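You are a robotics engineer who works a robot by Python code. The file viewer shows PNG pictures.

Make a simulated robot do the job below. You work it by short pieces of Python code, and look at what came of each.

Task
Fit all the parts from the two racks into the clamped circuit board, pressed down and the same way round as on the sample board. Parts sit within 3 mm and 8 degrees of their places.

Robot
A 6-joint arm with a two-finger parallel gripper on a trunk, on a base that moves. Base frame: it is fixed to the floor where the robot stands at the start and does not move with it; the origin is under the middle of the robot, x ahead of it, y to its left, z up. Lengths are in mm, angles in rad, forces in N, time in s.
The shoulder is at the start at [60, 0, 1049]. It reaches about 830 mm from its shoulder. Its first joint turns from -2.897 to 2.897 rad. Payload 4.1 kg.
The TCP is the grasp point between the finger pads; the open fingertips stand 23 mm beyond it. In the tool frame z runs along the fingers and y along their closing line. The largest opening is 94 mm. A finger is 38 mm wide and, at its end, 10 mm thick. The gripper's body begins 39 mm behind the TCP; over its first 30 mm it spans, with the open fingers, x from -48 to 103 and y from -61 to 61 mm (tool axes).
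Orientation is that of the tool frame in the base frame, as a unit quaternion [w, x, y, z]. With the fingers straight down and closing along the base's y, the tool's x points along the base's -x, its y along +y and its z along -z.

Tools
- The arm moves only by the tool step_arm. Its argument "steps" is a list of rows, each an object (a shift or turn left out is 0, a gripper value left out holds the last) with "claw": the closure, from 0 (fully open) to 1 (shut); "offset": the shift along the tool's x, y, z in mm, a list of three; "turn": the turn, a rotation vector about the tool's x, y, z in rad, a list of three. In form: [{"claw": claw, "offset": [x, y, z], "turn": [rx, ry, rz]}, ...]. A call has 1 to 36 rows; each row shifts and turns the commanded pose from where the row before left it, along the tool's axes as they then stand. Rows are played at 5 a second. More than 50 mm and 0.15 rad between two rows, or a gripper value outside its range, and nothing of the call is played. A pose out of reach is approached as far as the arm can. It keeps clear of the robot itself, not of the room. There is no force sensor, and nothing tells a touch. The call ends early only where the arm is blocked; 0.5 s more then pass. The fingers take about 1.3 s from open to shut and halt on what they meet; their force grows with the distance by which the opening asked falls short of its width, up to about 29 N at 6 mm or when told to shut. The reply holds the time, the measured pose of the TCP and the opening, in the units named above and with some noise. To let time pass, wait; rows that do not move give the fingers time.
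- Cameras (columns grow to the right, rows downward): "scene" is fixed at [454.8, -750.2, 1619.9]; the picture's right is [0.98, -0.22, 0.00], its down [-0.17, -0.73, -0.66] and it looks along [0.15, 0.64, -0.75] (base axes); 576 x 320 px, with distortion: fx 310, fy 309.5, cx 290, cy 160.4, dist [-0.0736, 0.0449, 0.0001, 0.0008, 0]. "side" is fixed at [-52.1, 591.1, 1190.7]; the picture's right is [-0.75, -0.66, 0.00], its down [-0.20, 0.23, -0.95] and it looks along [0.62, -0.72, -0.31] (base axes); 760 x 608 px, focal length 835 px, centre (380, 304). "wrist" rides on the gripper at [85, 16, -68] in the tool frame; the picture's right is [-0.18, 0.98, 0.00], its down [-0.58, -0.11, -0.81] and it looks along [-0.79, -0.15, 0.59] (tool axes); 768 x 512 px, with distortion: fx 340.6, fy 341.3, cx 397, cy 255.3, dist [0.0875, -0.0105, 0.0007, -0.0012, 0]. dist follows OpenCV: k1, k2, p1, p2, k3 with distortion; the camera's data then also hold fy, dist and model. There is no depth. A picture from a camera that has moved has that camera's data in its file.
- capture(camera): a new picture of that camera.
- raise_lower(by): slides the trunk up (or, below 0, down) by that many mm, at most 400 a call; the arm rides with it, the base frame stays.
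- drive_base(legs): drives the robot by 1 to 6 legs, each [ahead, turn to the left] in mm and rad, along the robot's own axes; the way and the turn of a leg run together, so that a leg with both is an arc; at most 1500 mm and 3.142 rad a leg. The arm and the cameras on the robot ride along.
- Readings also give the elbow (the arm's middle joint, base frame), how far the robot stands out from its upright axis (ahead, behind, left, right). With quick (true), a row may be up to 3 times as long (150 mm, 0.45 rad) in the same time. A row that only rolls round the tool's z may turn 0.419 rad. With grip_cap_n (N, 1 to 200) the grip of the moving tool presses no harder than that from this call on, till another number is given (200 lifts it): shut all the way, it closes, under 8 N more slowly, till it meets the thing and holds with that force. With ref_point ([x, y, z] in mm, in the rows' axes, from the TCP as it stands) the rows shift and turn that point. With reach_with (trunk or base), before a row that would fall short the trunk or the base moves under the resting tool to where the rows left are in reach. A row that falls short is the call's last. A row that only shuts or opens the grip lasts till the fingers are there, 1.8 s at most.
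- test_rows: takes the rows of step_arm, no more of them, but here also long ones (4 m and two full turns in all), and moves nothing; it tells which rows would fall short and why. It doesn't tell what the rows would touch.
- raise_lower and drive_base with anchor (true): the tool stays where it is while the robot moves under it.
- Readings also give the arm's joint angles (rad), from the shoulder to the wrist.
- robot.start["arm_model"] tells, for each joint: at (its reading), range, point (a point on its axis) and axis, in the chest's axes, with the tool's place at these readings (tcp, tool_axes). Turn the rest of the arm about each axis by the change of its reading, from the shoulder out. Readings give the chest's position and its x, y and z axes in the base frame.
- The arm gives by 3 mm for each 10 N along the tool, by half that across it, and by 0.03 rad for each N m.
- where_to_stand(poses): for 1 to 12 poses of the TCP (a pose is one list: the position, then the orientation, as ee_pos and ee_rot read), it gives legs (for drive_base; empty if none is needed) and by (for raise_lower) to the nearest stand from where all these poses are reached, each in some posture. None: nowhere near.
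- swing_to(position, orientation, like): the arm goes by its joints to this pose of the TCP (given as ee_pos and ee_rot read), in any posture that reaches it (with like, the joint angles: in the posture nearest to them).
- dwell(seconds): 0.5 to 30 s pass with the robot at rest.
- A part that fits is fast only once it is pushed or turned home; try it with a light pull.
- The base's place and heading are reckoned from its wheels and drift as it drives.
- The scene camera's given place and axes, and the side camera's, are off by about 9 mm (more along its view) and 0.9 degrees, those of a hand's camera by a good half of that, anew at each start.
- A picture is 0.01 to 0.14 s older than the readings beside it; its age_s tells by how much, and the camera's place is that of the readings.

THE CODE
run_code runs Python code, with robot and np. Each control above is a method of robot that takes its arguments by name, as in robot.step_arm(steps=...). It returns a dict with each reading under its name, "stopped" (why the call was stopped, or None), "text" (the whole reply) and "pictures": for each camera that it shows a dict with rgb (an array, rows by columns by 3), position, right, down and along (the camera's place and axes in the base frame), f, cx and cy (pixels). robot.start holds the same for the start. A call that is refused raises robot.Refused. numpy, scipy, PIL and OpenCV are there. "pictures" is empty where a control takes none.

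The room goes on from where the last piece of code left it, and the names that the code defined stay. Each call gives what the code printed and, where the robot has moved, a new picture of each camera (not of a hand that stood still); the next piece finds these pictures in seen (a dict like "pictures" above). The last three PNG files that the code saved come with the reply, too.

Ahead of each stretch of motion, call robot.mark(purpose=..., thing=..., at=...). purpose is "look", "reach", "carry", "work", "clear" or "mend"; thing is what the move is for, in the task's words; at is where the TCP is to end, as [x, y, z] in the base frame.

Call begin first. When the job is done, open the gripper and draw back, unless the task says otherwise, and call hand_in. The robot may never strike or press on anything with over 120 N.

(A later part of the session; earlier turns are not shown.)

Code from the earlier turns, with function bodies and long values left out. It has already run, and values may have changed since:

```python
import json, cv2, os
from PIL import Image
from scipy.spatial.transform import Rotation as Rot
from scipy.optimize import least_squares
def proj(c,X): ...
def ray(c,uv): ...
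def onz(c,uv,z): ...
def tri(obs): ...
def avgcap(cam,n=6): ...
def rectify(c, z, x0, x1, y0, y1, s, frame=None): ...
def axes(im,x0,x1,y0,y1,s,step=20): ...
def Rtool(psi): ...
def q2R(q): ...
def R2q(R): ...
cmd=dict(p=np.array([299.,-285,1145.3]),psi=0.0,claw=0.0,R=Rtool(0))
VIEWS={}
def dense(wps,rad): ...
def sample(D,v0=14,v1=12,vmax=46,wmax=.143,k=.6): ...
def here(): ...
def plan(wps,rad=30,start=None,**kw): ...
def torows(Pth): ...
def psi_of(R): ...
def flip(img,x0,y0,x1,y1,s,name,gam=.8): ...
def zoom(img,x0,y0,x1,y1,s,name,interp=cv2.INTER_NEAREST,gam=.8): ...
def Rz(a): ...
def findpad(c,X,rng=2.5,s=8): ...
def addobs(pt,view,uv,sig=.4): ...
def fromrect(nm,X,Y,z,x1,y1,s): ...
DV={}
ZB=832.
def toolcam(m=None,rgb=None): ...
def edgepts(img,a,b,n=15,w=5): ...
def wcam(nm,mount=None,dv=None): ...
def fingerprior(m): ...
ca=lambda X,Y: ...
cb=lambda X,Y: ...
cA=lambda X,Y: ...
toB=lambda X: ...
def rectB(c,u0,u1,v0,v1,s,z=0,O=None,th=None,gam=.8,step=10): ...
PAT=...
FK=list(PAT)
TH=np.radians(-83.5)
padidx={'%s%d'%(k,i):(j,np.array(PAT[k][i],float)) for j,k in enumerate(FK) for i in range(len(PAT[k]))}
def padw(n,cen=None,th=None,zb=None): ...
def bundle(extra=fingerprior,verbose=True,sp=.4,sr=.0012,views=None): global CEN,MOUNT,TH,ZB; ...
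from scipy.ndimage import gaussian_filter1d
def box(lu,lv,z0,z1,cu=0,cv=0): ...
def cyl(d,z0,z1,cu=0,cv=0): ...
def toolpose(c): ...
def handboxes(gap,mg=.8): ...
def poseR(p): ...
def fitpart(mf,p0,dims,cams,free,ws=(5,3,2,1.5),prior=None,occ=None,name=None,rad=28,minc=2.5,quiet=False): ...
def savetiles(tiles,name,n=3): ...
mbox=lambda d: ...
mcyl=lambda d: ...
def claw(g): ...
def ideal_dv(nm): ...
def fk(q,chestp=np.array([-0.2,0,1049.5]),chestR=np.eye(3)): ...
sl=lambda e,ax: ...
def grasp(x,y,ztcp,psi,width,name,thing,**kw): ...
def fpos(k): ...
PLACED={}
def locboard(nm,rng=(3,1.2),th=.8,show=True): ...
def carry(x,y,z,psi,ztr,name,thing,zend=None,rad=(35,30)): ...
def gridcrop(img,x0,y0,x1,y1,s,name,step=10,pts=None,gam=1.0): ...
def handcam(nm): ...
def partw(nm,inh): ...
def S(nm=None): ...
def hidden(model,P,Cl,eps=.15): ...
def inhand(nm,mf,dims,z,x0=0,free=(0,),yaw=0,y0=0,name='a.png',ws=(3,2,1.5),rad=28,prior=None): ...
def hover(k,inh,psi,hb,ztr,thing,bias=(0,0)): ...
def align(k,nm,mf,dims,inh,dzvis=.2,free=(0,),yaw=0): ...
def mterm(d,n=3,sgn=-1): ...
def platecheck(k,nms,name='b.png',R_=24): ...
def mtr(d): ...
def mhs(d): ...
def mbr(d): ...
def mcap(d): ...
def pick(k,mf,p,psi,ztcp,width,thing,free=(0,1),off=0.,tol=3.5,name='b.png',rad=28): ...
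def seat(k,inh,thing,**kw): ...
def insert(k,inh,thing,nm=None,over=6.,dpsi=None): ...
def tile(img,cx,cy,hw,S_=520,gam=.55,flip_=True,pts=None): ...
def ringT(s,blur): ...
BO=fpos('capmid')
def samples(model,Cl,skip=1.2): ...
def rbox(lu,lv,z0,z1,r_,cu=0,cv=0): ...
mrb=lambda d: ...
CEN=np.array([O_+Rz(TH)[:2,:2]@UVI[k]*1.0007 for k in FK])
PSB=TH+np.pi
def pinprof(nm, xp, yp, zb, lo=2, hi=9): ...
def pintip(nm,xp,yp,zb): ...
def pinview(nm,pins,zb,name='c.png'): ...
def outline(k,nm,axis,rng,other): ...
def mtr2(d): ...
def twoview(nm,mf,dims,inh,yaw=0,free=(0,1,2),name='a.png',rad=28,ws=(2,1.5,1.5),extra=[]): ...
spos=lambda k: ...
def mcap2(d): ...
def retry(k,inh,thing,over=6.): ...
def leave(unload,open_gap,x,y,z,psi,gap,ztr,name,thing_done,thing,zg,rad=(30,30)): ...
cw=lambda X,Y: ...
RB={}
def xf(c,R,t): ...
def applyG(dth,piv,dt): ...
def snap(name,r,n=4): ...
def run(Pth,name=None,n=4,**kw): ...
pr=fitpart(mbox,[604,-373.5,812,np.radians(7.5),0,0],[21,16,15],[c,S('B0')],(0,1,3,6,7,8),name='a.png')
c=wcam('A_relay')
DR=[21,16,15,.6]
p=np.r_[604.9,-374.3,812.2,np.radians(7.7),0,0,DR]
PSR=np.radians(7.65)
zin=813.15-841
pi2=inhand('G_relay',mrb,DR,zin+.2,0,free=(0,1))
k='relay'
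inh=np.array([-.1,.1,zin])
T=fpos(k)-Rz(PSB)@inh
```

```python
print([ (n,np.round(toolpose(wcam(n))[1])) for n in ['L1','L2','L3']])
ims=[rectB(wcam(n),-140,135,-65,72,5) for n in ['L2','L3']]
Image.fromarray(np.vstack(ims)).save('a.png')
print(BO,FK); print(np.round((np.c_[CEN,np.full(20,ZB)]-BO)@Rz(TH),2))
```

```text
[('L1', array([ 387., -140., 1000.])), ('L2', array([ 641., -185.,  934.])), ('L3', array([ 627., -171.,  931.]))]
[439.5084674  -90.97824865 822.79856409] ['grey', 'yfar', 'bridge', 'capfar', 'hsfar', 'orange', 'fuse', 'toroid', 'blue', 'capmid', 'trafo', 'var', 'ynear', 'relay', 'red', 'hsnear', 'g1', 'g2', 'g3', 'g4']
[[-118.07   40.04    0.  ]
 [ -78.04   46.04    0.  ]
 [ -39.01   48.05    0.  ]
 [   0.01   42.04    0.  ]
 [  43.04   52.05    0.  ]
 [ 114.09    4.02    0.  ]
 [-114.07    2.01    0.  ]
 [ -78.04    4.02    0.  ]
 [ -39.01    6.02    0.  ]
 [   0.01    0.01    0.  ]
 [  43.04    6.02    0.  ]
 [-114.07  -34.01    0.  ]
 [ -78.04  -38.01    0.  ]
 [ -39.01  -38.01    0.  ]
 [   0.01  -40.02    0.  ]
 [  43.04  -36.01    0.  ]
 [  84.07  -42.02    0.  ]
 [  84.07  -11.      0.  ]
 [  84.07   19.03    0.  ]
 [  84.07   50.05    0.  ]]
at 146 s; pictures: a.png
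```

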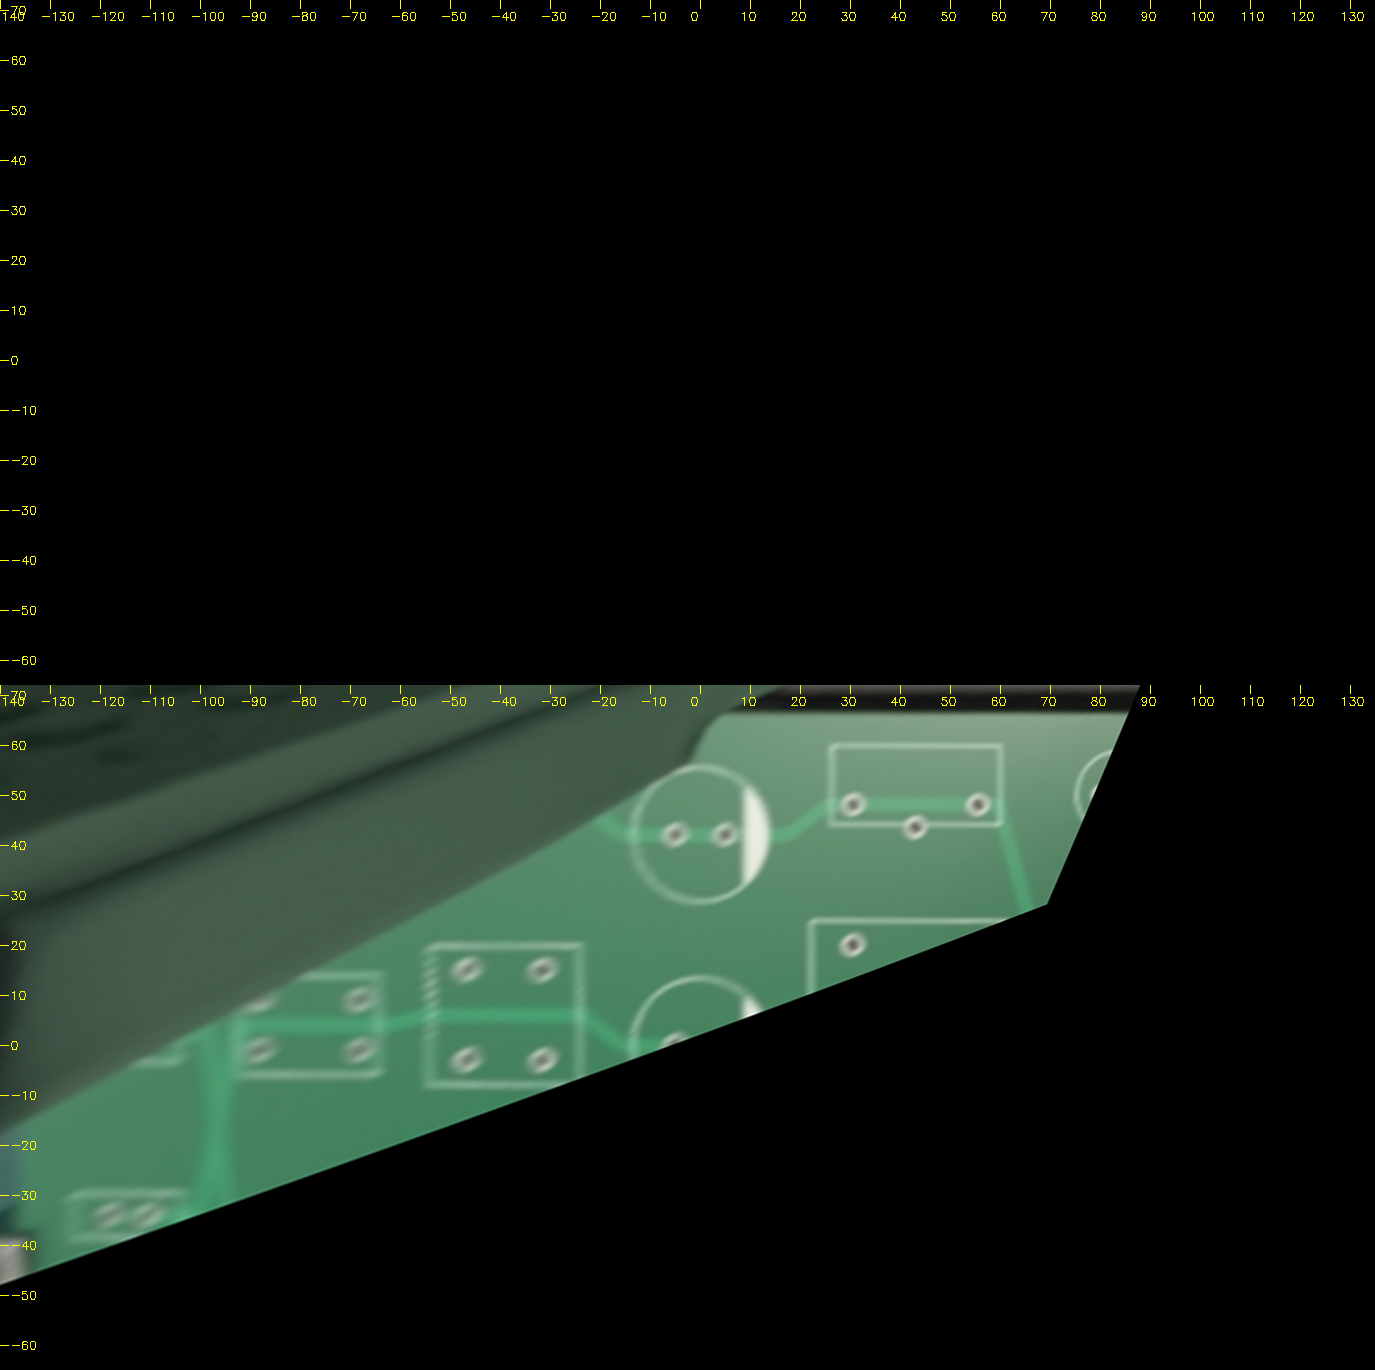

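```python
ims=[rectB(wcam(n),-140,135,-65,72,5) for n in ['L1','H_orange']]
Image.fromarray(np.vstack(ims)).save('a.png')
ims=[rectB(wcam(n),-140,135,-65,72,5) for n in ['H_grey','H_fuse']]
Image.fromarray(np.vstack(ims)).save('b.png')
```

```text
at 146 s; pictures: a.png, b.png
```

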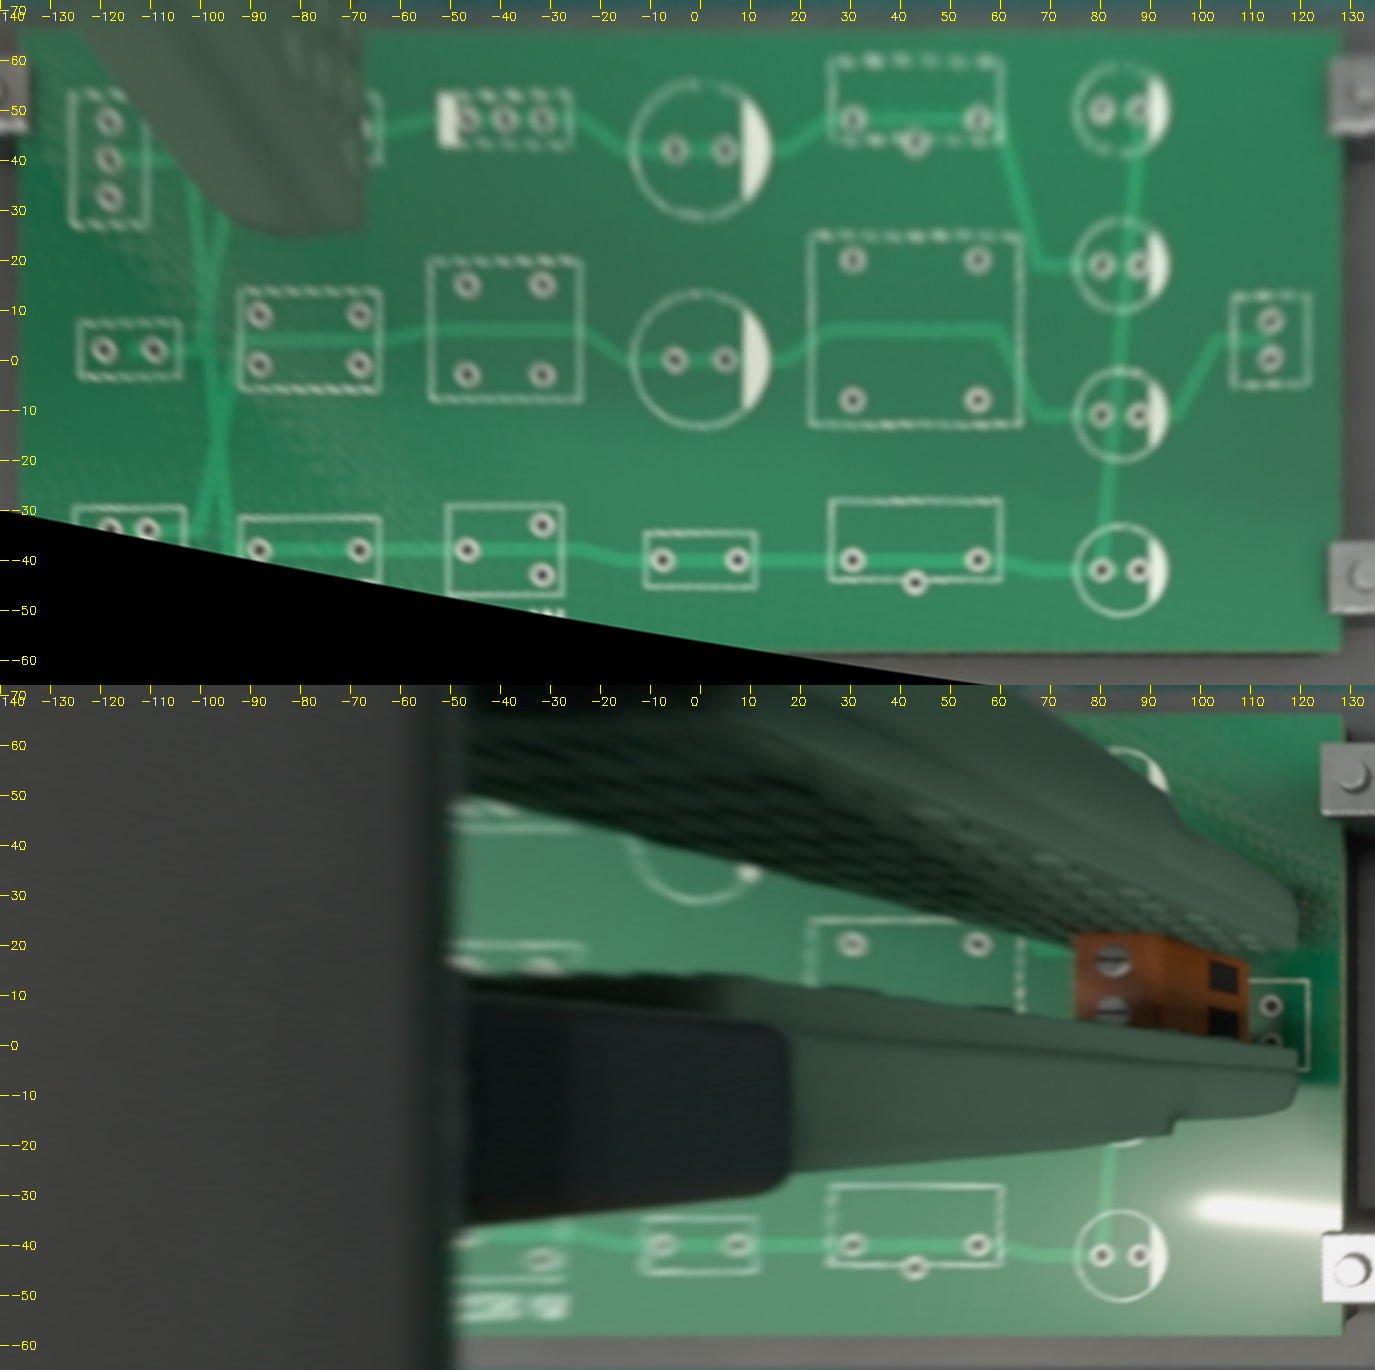

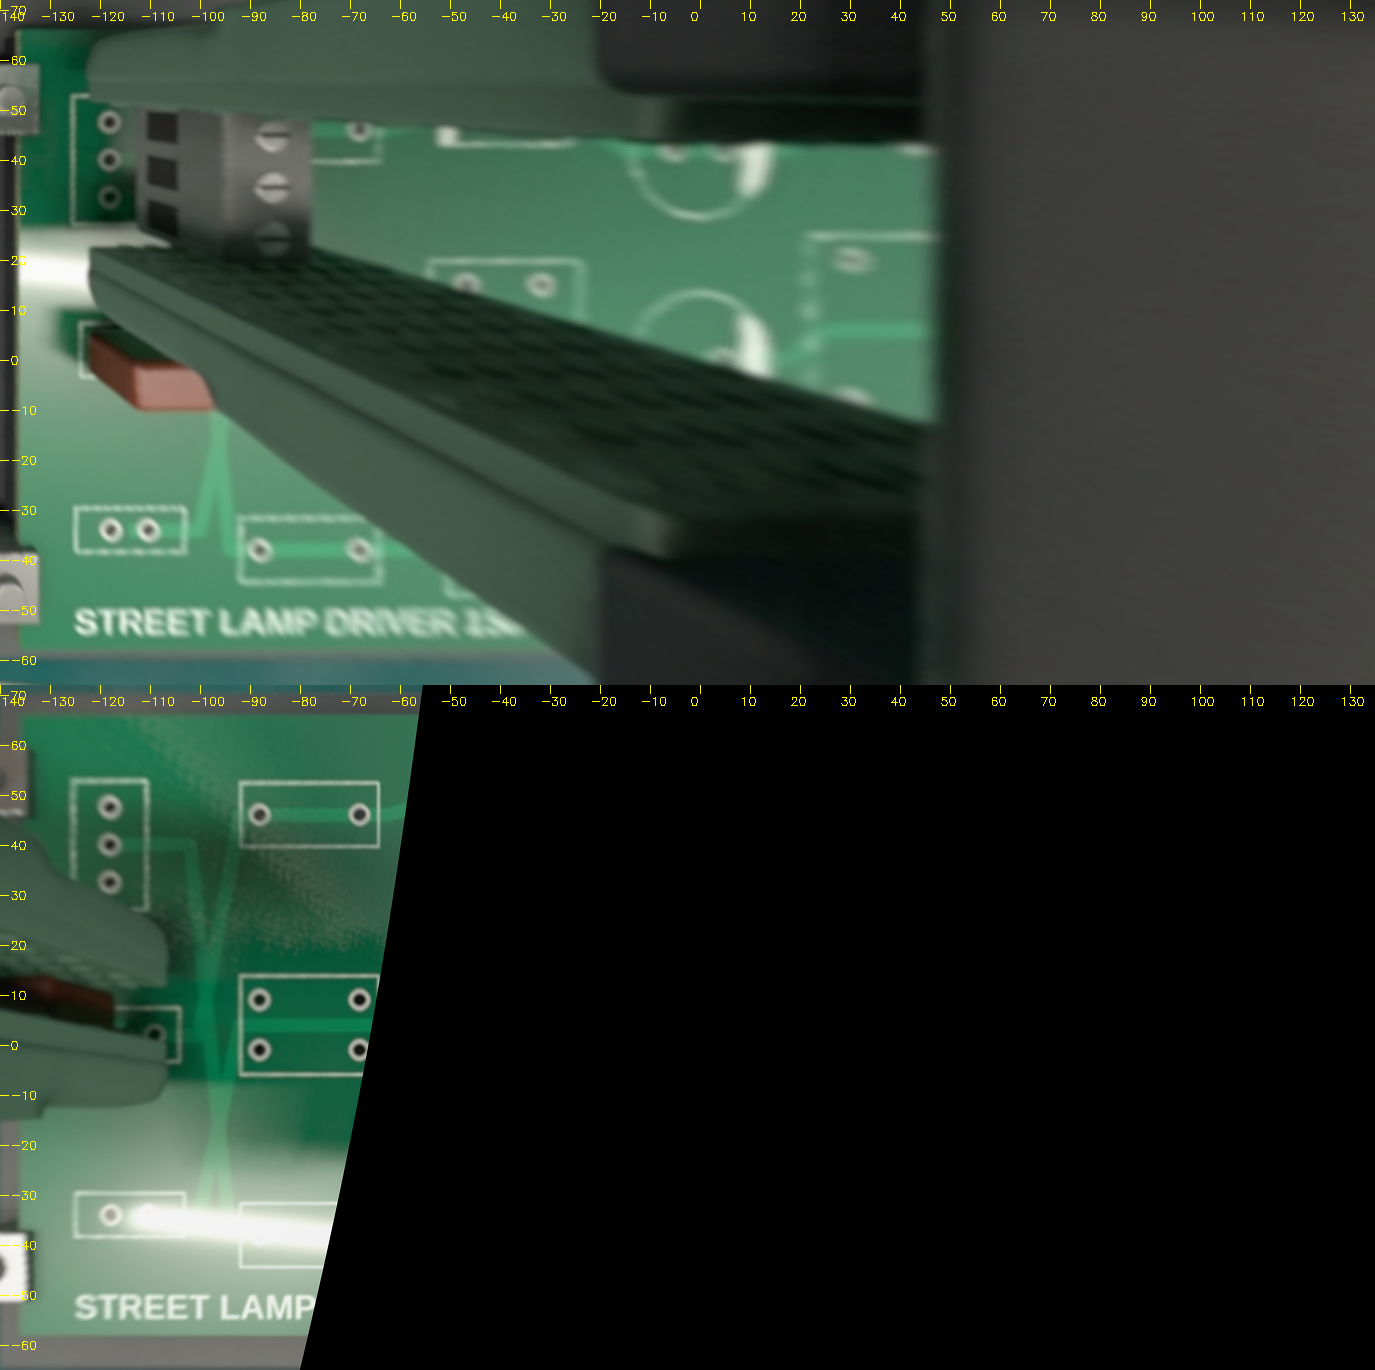

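```python
OL={'grey':[7.5,13],'yfar':[14,6.5],'bridge':[13.5,5],'capfar':[13.5],'hsfar':[17,8],'orange':[7.5,9],'fuse':[10,5.5],'toroid':[14,10],'blue':[15,14],'capmid':[13.5],'trafo':[21,19],'var':[11,4.5],'ynear':[14,6.5],'relay':[11.5,9],'red':[11,5.5],'hsnear':[17,8],'g1':[9],'g2':[9],'g3':[9],'g4':[9]}
HT={'grey':19,'yfar':20,'bridge':20,'capfar':36,'hsfar':32,'orange':18,'fuse':15,'toroid':29,'blue':25,'capmid':36,'trafo':31,'var':22,'ynear':20,'relay':15,'red':16,'hsnear':32,'g1':26,'g2':26,'g3':26,'g4':26}
SZ={k:[x-1 for x in v] for k,v in OL.items()}
ORDER=['fuse','grey','orange','ynear','yfar','bridge','blue','capfar','trafo','hsfar']
def fuv(k): return ((fpos(k)-BO)@Rz(TH))[:2]
def olpts(k,step=1.5):
    o=OL[k]; P=[];N=[];Sd=[]
    if len(o)==1:
        for a in np.arange(np.radians(62),np.radians(299),step/o[0]): n=np.array([np.cos(a),np.sin(a)]); P.append(o[0]*n); N.append(n); Sd.append(0)
    else:
        for ax in(0,1):
            m=max(2,int((2*o[1-ax]-3)/step)+1)
            for sg in(-1,1):
                for t in np.linspace(-o[1-ax]+1.5,o[1-ax]-1.5,m):
                    p=np.zeros(2); p[ax]=sg*o[ax]; p[1-ax]=t; n=np.zeros(2); n[ax]=sg; P.append(p); N.append(n); Sd.append(ax)
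    P,N,Sd=np.array(P),np.array(N),np.array(Sd)
    ok=np.min(np.linalg.norm(P[:,None]-np.array(PAT[k])[None],axis=2),1)>3.3
    if k=='bridge': ok&=P[:,0]>-8
    return P[ok],N[ok],Sd[ok]
def partocc(k,mg=.3):
    u,v=fuv(k); s=SZ[k]
    if len(s)==1: return [cyl(2*s[0]+2*mg,0,HT[k]+1,u,v)]
    o=[box(2*s[0]+2*mg,2*s[1]+2*mg,0,HT[k]+1,u,v)]
    if k[:2]=='hs': o.append(box(17,6,0,24,u,v-9))
    return o
def ridges(nm,placed,held=None,w=2.,dv=None,minc=6):
    c=wcam(nm,dv=dv); Rt,T=toolpose(c); Rb=Rz(TH); Cl=(c['C']-BO)@Rb
    occ=sum([partocc(k) for k in placed],[]); out=[]
    img=np.minimum(c['rgb'][...,0],c['rgb'][...,2]).astype(np.float32)
    hb=handboxes(c['gap'],2.)
    if held is not None: hb=hb+[held]
    for k in OL:
        P,N,Sd=olpts(k); Pb=np.c_[P+fuv(k),np.zeros(len(P))]; Nb=np.c_[N,np.zeros(len(P))]; X=Pb@Rb.T+BO; Nw=Nb@Rb.T; Tw=np.cross(Nw,[0,0,1.])
        Y=(X-c['C'])@c['R'].T; ok=(Y[:,2]>20)&(np.hypot(Y[:,0],Y[:,1])<1.4*Y[:,2])&(np.linalg.norm(Y,axis=1)<210)
        if not ok.any(): continue
        for o in(-.5,.8):
            if occ: ok&=~hidden(occ,Pb+o*Nb,Cl,0)
            ok&=~hidden(hb,(X+o*Nw-T)@Rt,(c['C']-T)@Rt,0)
        uv=proj(c,X); ok&=(uv[:,0]>5)&(uv[:,0]<762)&(uv[:,1]>5)&(uv[:,1]<506)
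        if not ok.any(): continue
        X,Nw,Tw,uv,Sd=X[ok],Nw[ok],Tw[ok],uv[ok],Sd[ok]
        t=proj(c,X+.1*Tw)-uv; t/=np.linalg.norm(t,axis=1)[:,None]; nr=np.c_[-t[:,1],t[:,0]]
        sc=((proj(c,X+.1*Nw)-uv)*nr).sum(1)*10; nr*=np.sign(sc)[:,None]; sc=abs(sc)
        ss=np.arange(-w-3,w+3.01,.125); prof=0
        for o in(-1.2,-.6,0,.6,1.2):
            q=(uv+o*t)[:,None,:]+ss[None,:,None]*nr[:,None,:]; prof=prof+cv2.remap(img,q[...,0].astype(np.float32),q[...,1].astype(np.float32),cv2.INTER_CUBIC)/5
        g=-gaussian_filter1d(prof,7,axis=1,order=2)*64; g[:,abs(ss)>w]=-99; i=g.argmax(1); j=np.arange(len(i))
        side=np.maximum(prof[j,np.clip(i-20,0,None)],prof[j,np.clip(i+20,None,len(ss)-1)])
        good=(abs(ss[i])<w-.1)&(prof[j,i]-side>minc)&(sc>1.0)
        for a in np.where(good)[0]: out.append((k,Sd[a],X[a],uv[a]+ss[i[a]]*nr[a],nr[a],ss[i[a]]/sc[a],sc[a]))
    return out
acc={}
for i,k in enumerate(ORDER):
    for nm in ['H_'+k,'P_'+k]+(['L1','L3'] if i==0 else []):
        for o in ridges(nm,ORDER[:i+(nm[0]=='P')] ,box(2*SZ[k][0]+2,2*SZ[k][-1]+2,-10,42)): 
            if o[6]>1.6: acc.setdefault((o[0],o[1]),[]).append(o[5])
for kk in sorted(acc): a=np.array(acc[kk]); print(kk,len(a),'%.2f  mad %.2f'%(OL[kk[0]][kk[1]]+np.median(a),np.median(abs(a-np.median(a)))))
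```

```text
('blue', np.int64(0)) 193 14.88  mad 0.07
('blue', np.int64(1)) 212 13.85  mad 0.07
('bridge', np.int64(0)) 15 12.96  mad 0.02
('bridge', np.int64(1)) 118 4.87  mad 0.03
('capfar', np.int64(0)) 157 13.36  mad 0.02
('capmid', np.int64(0)) 186 13.36  mad 0.01
('fuse', np.int64(0)) 23 9.86  mad 0.07
('fuse', np.int64(1)) 23 5.32  mad 0.05
('g1', np.int64(0)) 60 8.79  mad 0.08
('g2', np.int64(0)) 51 8.84  mad 0.03
('g3', np.int64(0)) 78 8.80  mad 0.04
('g4', np.int64(0)) 94 8.80  mad 0.04
('grey', np.int64(0)) 52 7.38  mad 0.02
('grey', np.int64(1)) 28 12.83  mad 0.06
('hsfar', np.int64(0)) 54 16.91  mad 0.04
('hsfar', np.int64(1)) 104 7.82  mad 0.05
('hsnear', np.int64(0)) 57 16.87  mad 0.06
('hsnear', np.int64(1)) 135 7.95  mad 0.05
('orange', np.int64(0)) 8 7.50  mad 0.00
('red', np.int64(0)) 48 10.83  mad 0.08
('red', np.int64(1)) 123 5.38  mad 0.03
('relay', np.int64(0)) 146 11.37  mad 0.02
('relay', np.int64(1)) 239 8.87  mad 0.09
('toroid', np.int64(0)) 126 13.80  mad 0.04
('toroid', np.int64(1)) 255 9.83  mad 0.07
('trafo', np.int64(0)) 112 20.92  mad 0.03
('trafo', np.int64(1)) 68 18.82  mad 0.03
('var', np.int64(0)) 45 10.88  mad 0.08
('var', np.int64(1)) 202 4.37  mad 0.02
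('yfar', np.int64(0)) 54 13.79  mad 0.03
('yfar', np.int64(1)) 138 6.37  mad 0.04
('ynear', np.int64(0)) 55 13.80  mad 0.04
('ynear', np.int64(1)) 139 6.36  mad 0.02
at 146 s; pictures: none, as the robot has not moved
```

```python
SZ['bridge']=[12,4]
OL={k:[x+.85 for x in v] for k,v in SZ.items()}
locboard0=locboard
HELD=[None]
def heldbox(k): return box(2*SZ[k][0]+3,2*SZ[k][-1]+3,-10,42)
def locboard(nm,rng=(3,1.2,1.0),th=.8,show=True,placed=None,k=None,sp=(.8,.8,.8),sr=(.0025,)*3,usepads=True,img=None,store=True):
    DV.setdefault(nm,np.zeros(6)); placed=list(PLACED) if placed is None else placed
    k=k or nm.split('_')[-1]; held=heldbox(k) if k in SZ and k not in placed else None
    for it,rg in enumerate(rng):
        c=wcam(nm); Rt,T=toolpose(c); names=[n for n in padidx if FK[padidx[n][0]] not in placed]
        ob=[]
        if names and usepads:
            X=np.array([padw(n) for n in names]); hid=hidden(handboxes(c['gap'],2.5),(X-T)@Rt,(c['C']-T)@Rt,0)
            occ=sum([partocc(q,2.) for q in placed],[])
            if occ: hid|=hidden(occ,(X-BO)@Rz(TH),(c['C']-BO)@Rz(TH),0)
            for n,x,h in zip(names,X,hid):
                if h or n in('g11','g21','g31','g41','bridge0'): continue
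                f=findpad(c,x,rg)
                if f and f[2]>th: ob.append((n,x,f[1]))
        Xo=np.array([o[1] for o in ob]).reshape(-1,3); U=np.array([o[2] for o in ob]).reshape(-1,2)
        rd_=ridges(nm,placed,held,w=(5,2.5,1.5)[it]) if (it>0 or len(ob)<3) else []
        Xr=np.array([o[2] for o in rd_]).reshape(-1,3); Ur=np.array([o[3] for o in rd_]).reshape(-1,2); Nr=np.array([o[4] for o in rd_]).reshape(-1,2)
        def res(d):
            cc=wcam(nm,dv=d); return np.r_[((proj(cc,Xo)-U)/.2).ravel(),((proj(cc,Xr)-Ur)*Nr).sum(1)/.35,d[:3]/sp,d[3:]/sr]
        s=least_squares(res,DV[nm],loss='cauchy',f_scale=(4.,2.,1.5)[it],x_scale=[1]*3+[.005]*3); DV[nm]=s.x
    c=wcam(nm); e=proj(c,Xo)-U; good=np.linalg.norm(e,axis=1)<.8; er=((proj(c,Xr)-Ur)*Nr).sum(1)
    Rt,T=toolpose(c); cm=VIEWS[nm]['cmd']; sd=np.sqrt(np.diag(np.linalg.inv(s.jac.T@s.jac)))
    if show: print(nm,'pads',good.sum(),'/',len(ob),'rms %.2f'%(np.sqrt((e[good]**2).mean()) if good.any() else 0),'lines',len(er),'mad %.2f'%(np.median(abs(er)) if len(er) else 0),'TCP-cmd',np.round(T-cm[:3],2),'sd',np.round(sd[:3],2),'rot',np.round(np.degrees(Rot.from_matrix(Rt@Rtool(cm[3]).T).as_rotvec()),2),'| read-cmd',np.round(VIEWS[nm]['T']-cm[:3],1))
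    if img:
        im=cv2.resize((255*(c['rgb']/255.)**.7).astype(np.uint8),None,fx=2,fy=2,interpolation=cv2.INTER_CUBIC)
        for q,x in zip(np.r_[proj(c,Xo),proj(c,Xr)],np.r_[np.linalg.norm(e,axis=1),abs(er)]): cv2.circle(im,tuple(np.round((q*2+.5)*8).astype(int).tolist()),12,(255,0,255) if x<.6 else (255,255,0),-1,cv2.LINE_AA,3)
        Image.fromarray(im[:700]).save(img)
    return Rt,T
for k_ in ['ynear','bridge','blue','capfar','trafo']:
    nm='H_'+k_; i=ORDER.index(k_); keep=DV[nm].copy(); t0=toolpose(wcam(nm))[1]; print('old',np.round(t0-VIEWS[nm]['cmd'][:3],2))
    locboard(nm,placed=ORDER[:i]); locboard(nm,placed=ORDER[:i],usepads=False); DV[nm]=keep
nm='H_relay'; DV[nm]=np.r_[-2.4,0,0,0,0,0]
Rt,T=locboard(nm,sp=(5,5,1.5),sr=(.003,.003,.015),img='a.png')
```

```text
old [ 0.88  0.38 -1.55]
H_ynear pads 14 / 14 rms 0.15 lines 228 mad 0.12 TCP-cmd [ 1.04  0.45 -1.67] sd [0.02 0.05 0.07] rot [ 0.03  0.3  -0.14] | read-cmd [ 3.1 -0.4 -1.2]
H_ynear pads 0 / 0 rms 0.00 lines 227 mad 0.12 TCP-cmd [ 1.04  0.49 -1.72] sd [0.03 0.06 0.08] rot [ 0.02  0.28 -0.14] | read-cmd [ 3.1 -0.4 -1.2]
old [ 0.55 -0.01 -1.48]
H_bridge pads 15 / 15 rms 0.10 lines 287 mad 0.12 TCP-cmd [ 0.53 -0.03 -1.49] sd [0.03 0.04 0.06] rot [ 0.    0.05 -0.31] | read-cmd [ 1.3 -0.9 -1.8]
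H_bridge pads 0 / 0 rms 0.00 lines 287 mad 0.12 TCP-cmd [ 0.54 -0.04 -1.5 ] sd [0.03 0.05 0.07] rot [ 0.02  0.05 -0.31] | read-cmd [ 1.3 -0.9 -1.8]
old [ 1.08  0.45 -1.65]
H_blue pads 6 / 6 rms 0.12 lines 152 mad 0.11 TCP-cmd [ 1.1   0.48 -1.75] sd [0.05 0.07 0.04] rot [ 0.01 -0.04 -0.49] | read-cmd [ 1.9 -0.2 -1.3]
H_blue pads 0 / 0 rms 0.00 lines 152 mad 0.12 TCP-cmd [ 1.11  0.51 -1.77] sd [0.05 0.07 0.05] rot [-0.01 -0.03 -0.49] | read-cmd [ 1.9 -0.2 -1.3]
old [ 1.1  -0.52 -1.6 ]
H_capfar pads 10 / 10 rms 0.13 lines 204 mad 0.11 TCP-cmd [ 1.11 -0.42 -1.6 ] sd [0.06 0.06 0.08] rot [-0.23  0.23 -0.21] | read-cmd [ 0.9 -1.  -1. ]
H_capfar pads 0 / 0 rms 0.00 lines 203 mad 0.12 TCP-cmd [ 1.11 -0.39 -1.59] sd [0.07 0.08 0.09] rot [-0.25  0.23 -0.22] | read-cmd [ 0.9 -1.  -1. ]
old [ 1.25 -0.09  0.11]
H_trafo pads 7 / 7 rms 0.19 lines 174 mad 0.11 TCP-cmd [1.24 0.03 0.05] sd [0.04 0.06 0.04] rot [ 0.11 -0.01 -0.29] | read-cmd [ 1.3 -1.1  0. ]
H_trafo pads 0 / 0 rms 0.00 lines 174 mad 0.11 TCP-cmd [1.26 0.05 0.04] sd [0.05 0.06 0.04] rot [ 0.09 -0.   -0.29] | read-cmd [ 1.3 -1.1  0. ]
H_relay pads 5 / 5 rms 0.09 lines 145 mad 0.12 TCP-cmd [-2.36  0.35 -0.67] sd [0.04 0.08 0.1 ] rot [-0.12  0.4   0.06] | read-cmd [ 0.7  0.4 -0.3]
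at 146 s; pictures: a.png
```

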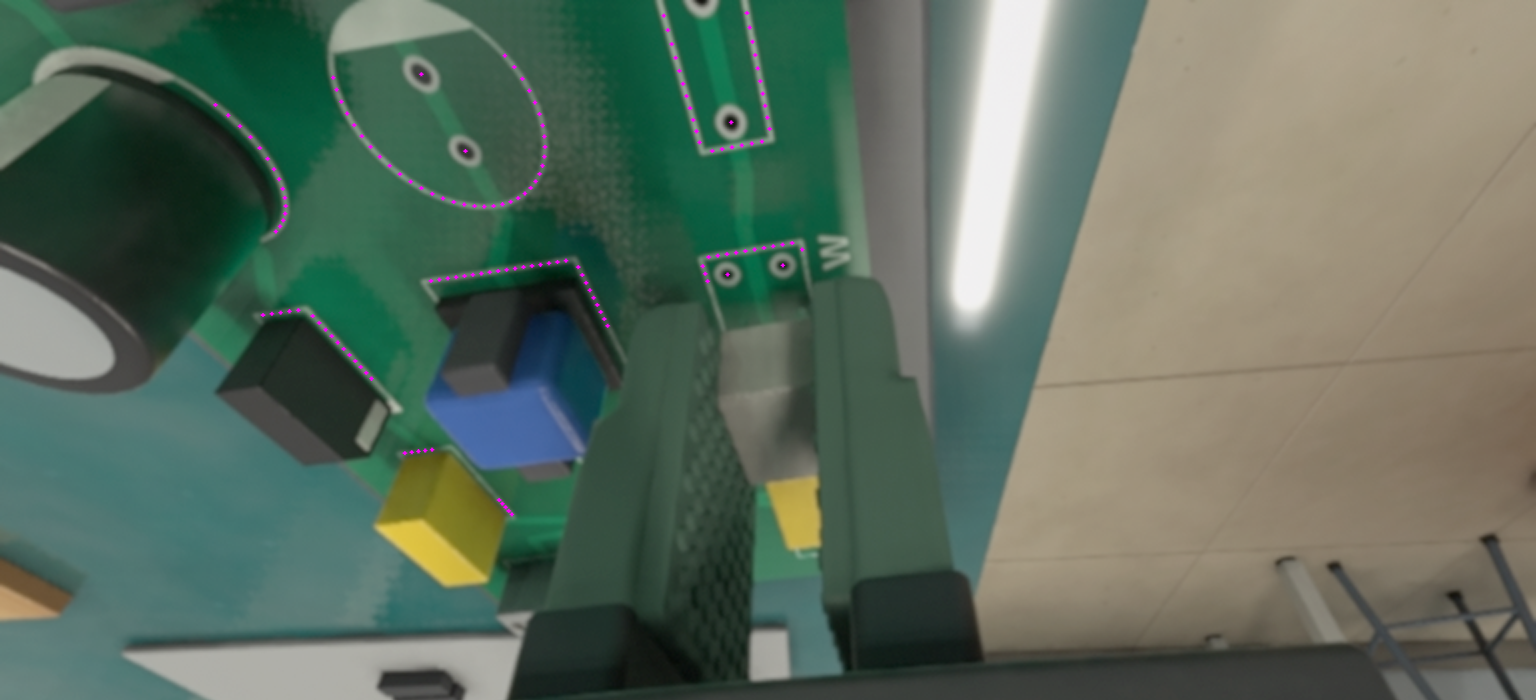

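```python
applyG(np.radians(.25),np.array([397,-57.]),[-3.0,0,0]); DV[nm]=np.zeros(6)
locboard(nm)
p1=inhand(nm,mbox,[21,16,15],zin+.2,0,free=(0,1,2),name='a.png')
p2=inhand(nm,mrb,DR,zin+.2,0,y0=.1,free=(0,),name='a.png')
p3=twoview(nm,mbox,[21,16,15],[0,.1,zin],name='b.png')
p4=twoview(nm,mrb,DR,[0,.1,zin],name='b.png')
pinview(nm,[(p2[0]-7.5,5.1),(p2[0]-7.5,-4.9)],zin)
print(pintip(nm,p2[0]-7.5,5.1,zin),pintip(nm,p2[0]-7.5,-4.9,zin))
```

```text
H_relay pads 5 / 5 rms 0.09 lines 145 mad 0.12 TCP-cmd [ 0.65  0.35 -0.66] sd [0.04 0.08 0.1 ] rot [-0.12  0.41 -0.18] | read-cmd [ 0.7  0.4 -0.3]
fit pos [  0.26   0.28 -27.77] yaw 0.00 tilt [0. 0.] dims [21. 16. 15.] n [23] med res 0.17
fit pos [ -0.     0.1  -27.65] yaw 0.00 tilt [0. 0.] dims [21.  16.  15.   0.6] n [15] med res 0.40
fit pos [ -0.03   0.44 -27.46] yaw 0.00 tilt [0. 0.] dims [21. 16. 15.] n [22, 14] med res 0.16
fit pos [ -0.04   0.24 -27.61] yaw 0.00 tilt [0. 0.] dims [21.  16.  15.   0.6] n [15, 8] med res 0.23
(np.float64(6.399999999999995), np.float32(3.4561474)) (np.float64(5.599999999999998), np.float32(0.43396226))
at 146 s; pictures: a.png, b.png, c.png
```

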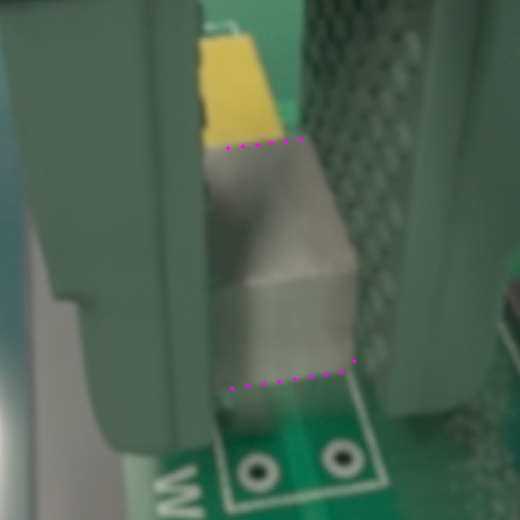

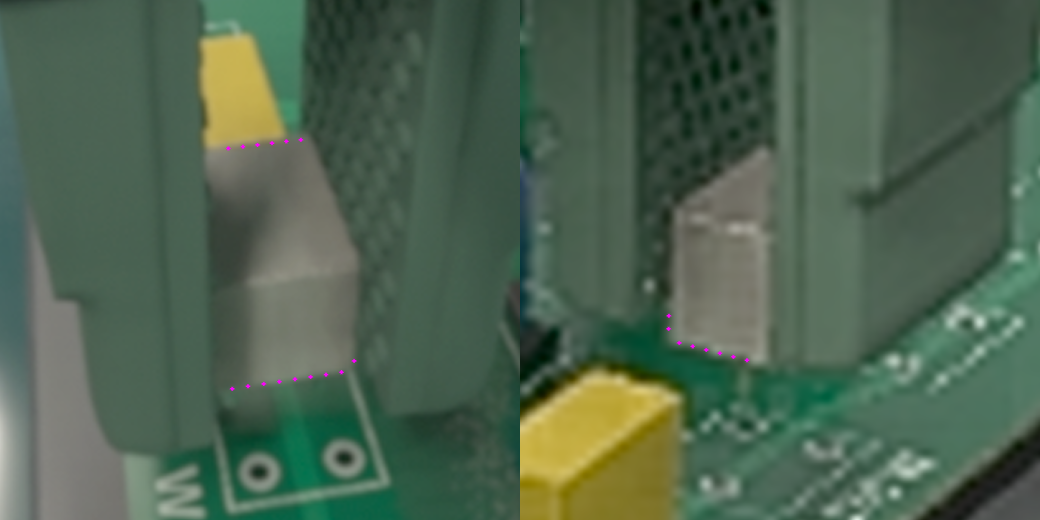

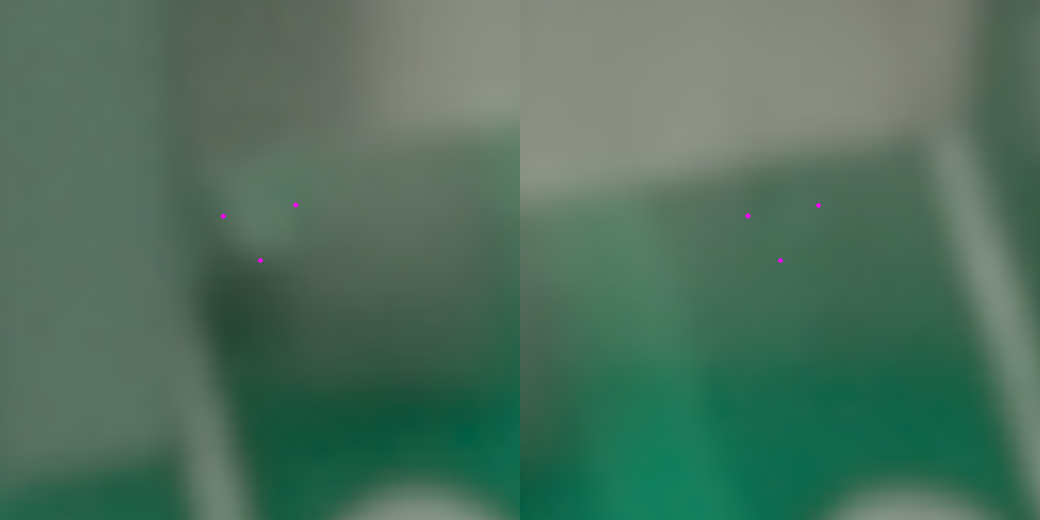

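```python
inh=np.array([0,.15,-27.8])
print(np.round(partw(nm,inh)-fpos('relay'),2))
un=seat('relay',inh,'relay',over=6.5); print(un)
```

```text
[-3.21  0.68 17.4 ]
rows 5 t 147.1 cmd [396.88 -56.96 852.75   1.69   0.93] err [-0.8  0.6  2.7] rot err deg [-0.35  0.47 -0.19] gap 15.0 stopped None
D_relay pads 4 / 4 rms 0.19 lines 128 mad 0.11 TCP-cmd [0.65 0.34 1.77] sd [0.03 0.07 0.11] rot [-0.18  0.45 -0.37] | read-cmd [-0.8  0.6  2.7]
 pins in? [-0.02 -0.03  3.93]
rows 3 t 148.1 cmd [396.88 -56.96 844.75   1.69   0.93] err [0.6 0.3 5.5] rot err deg [-0.18  0.31 -0.1 ] gap 14.9 stopped None
P_relay pads 4 / 4 rms 0.23 lines 130 mad 0.12 TCP-cmd [0.63 0.36 6.01] sd [0.03 0.06 0.1 ] rot [-0.13  0.35 -0.38] | read-cmd [0.6 0.3 5.5]
 pressed [0.01 0.02 0.17]
6.666796262391358
at 148 s; pictures: scene, wrist, side, p.png
```

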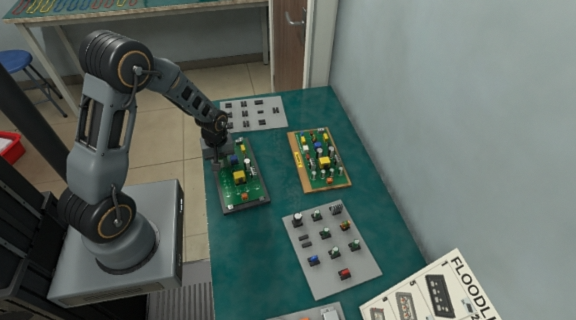

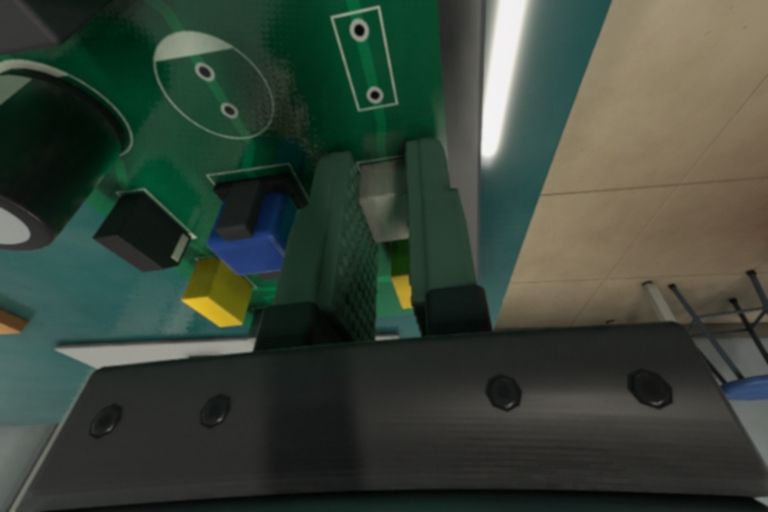

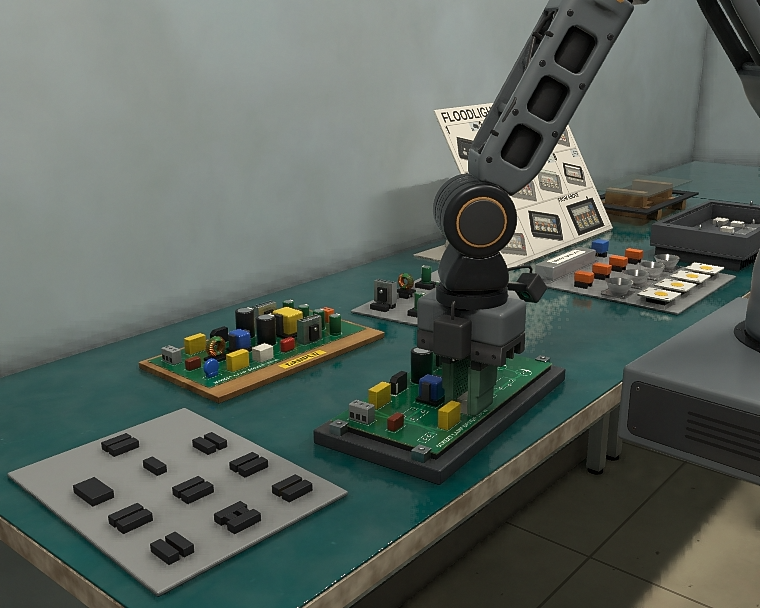

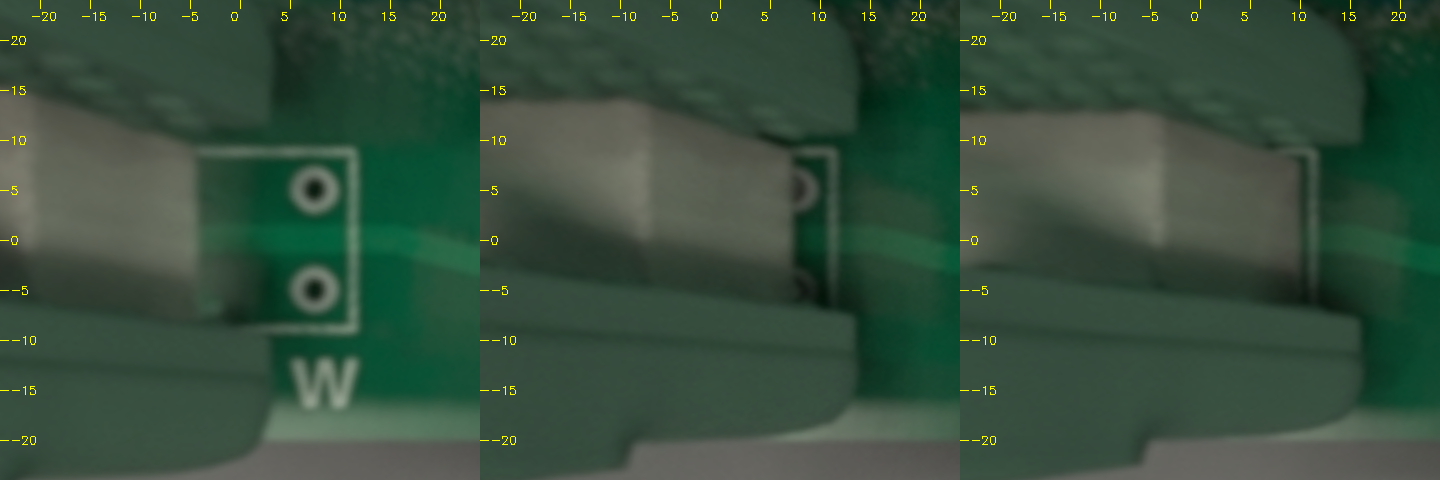

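```python
cams=[wcam(n) for n in ['B0','A_relay','G_relay']]
prd=fitpart(mrb,[680,-485.5,812,PSR,0,0],[20,9,16,2.5],cams,(0,1,8,9),name='a.png',rad=22)
prd2=fitpart(mrb,prd[:6],prd[6:],cams,(0,1,2,6,7,8,9),name='a.png',rad=22)
T_=[]
for c in cams+[S('B0')]:
    u=proj(c,RB['var']-[0,0,10]); T_.append(tile(c['rgb'],*u,22*c['fx']/((RB['var']-c['C'])@c['R'][2]),flip_='gap' in c,gam=.7))
for n in ['L2','L3']:
    c=wcam(n); print(n,c['C'])
savetiles(T_,'b.png',n=4)
```

```text
fit pos [ 680.85 -487.2   812.  ] yaw 7.65 tilt [0. 0.] dims [20.    9.   17.95  4.18] n [32, 36, 36] med res 0.28
fit pos [ 680.97 -487.18  809.73] yaw 7.65 tilt [0. 0.] dims [24.98  9.32 22.32  8.61] n [30, 36, 36] med res 0.14
L2 [ 572.36843904 -226.67430452  996.03510454]
L3 [ 606.85682759 -249.1252438   992.25276064]
at 148 s; pictures: a.png
```

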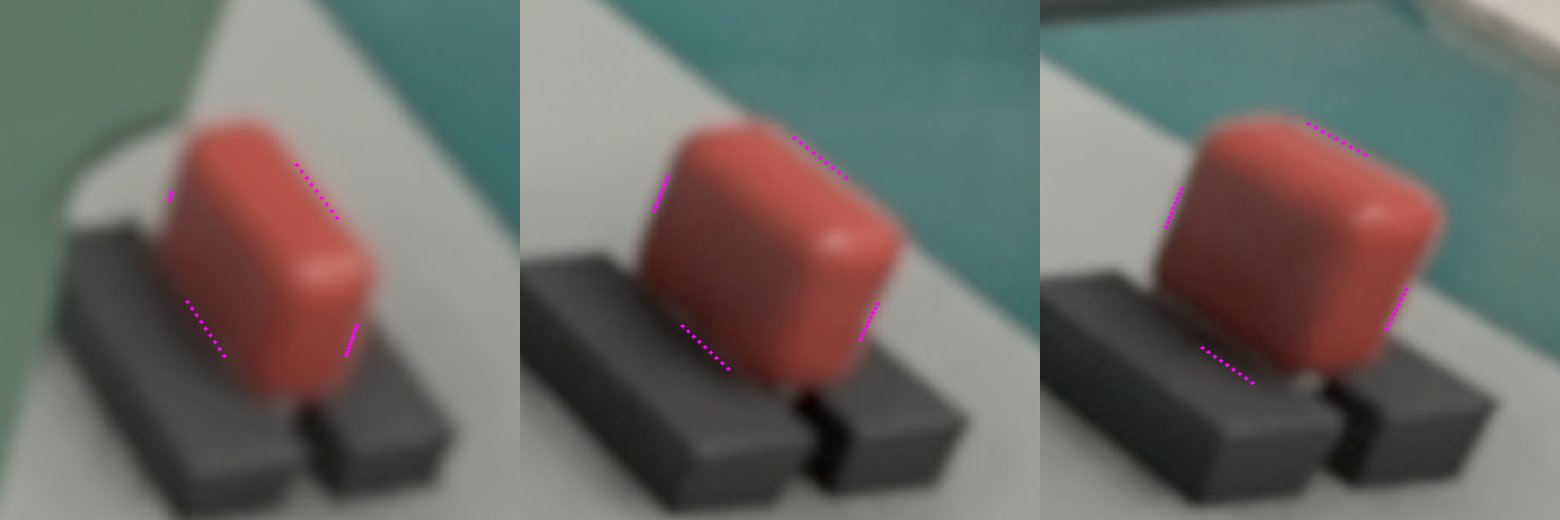

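```python
PSR=np.radians(7.9)
r=leave(un,22,680.3,-487.0,874,PSR,22,900,'A_red','relay','red film capacitor',842)
c=wcam('A_red'); print(np.round(toolpose(c)[1],2))
DD=[20,9,17,2.8]
prd=fitpart(mrb,[680.9,-487.2,812,PSR,0,0],DD,[c],(0,1,8,9),name='a.png',rad=22)
prd=fitpart(mrb,[680.9,-487.2,812,PSR,0,0],DD,[c]+cams,(0,1,3,8,9),name='b.png',rad=22,prior={9:.5})
```

```text
rows 2 t 149.2 cmd [396.88 -56.96 851.42   1.69   0.77] err [ 0.8  0.3 -0. ] rot err deg [-0.34  0.3  -0.1 ] gap 21.7 stopped None
rows 15 t 152.7 cmd [ 680.3  -487.    874.      0.14    0.77] err [0.9 0.5 0.6] rot err deg [-0.14  0.33  0.16] gap 21.7 stopped None
[ 681.62 -488.29  873.25]
fit pos [ 682.47 -487.7   812.  ] yaw 7.90 tilt [0. 0.] dims [20.    9.   14.41  2.36] n [53] med res 0.16
fit pos [ 681.48 -487.64  812.  ] yaw 8.51 tilt [0. 0.] dims [20.    9.   17.52  4.06] n [36, 31, 36, 36] med res 0.30
at 153 s; pictures: scene, wrist, side, a.png, b.png
```

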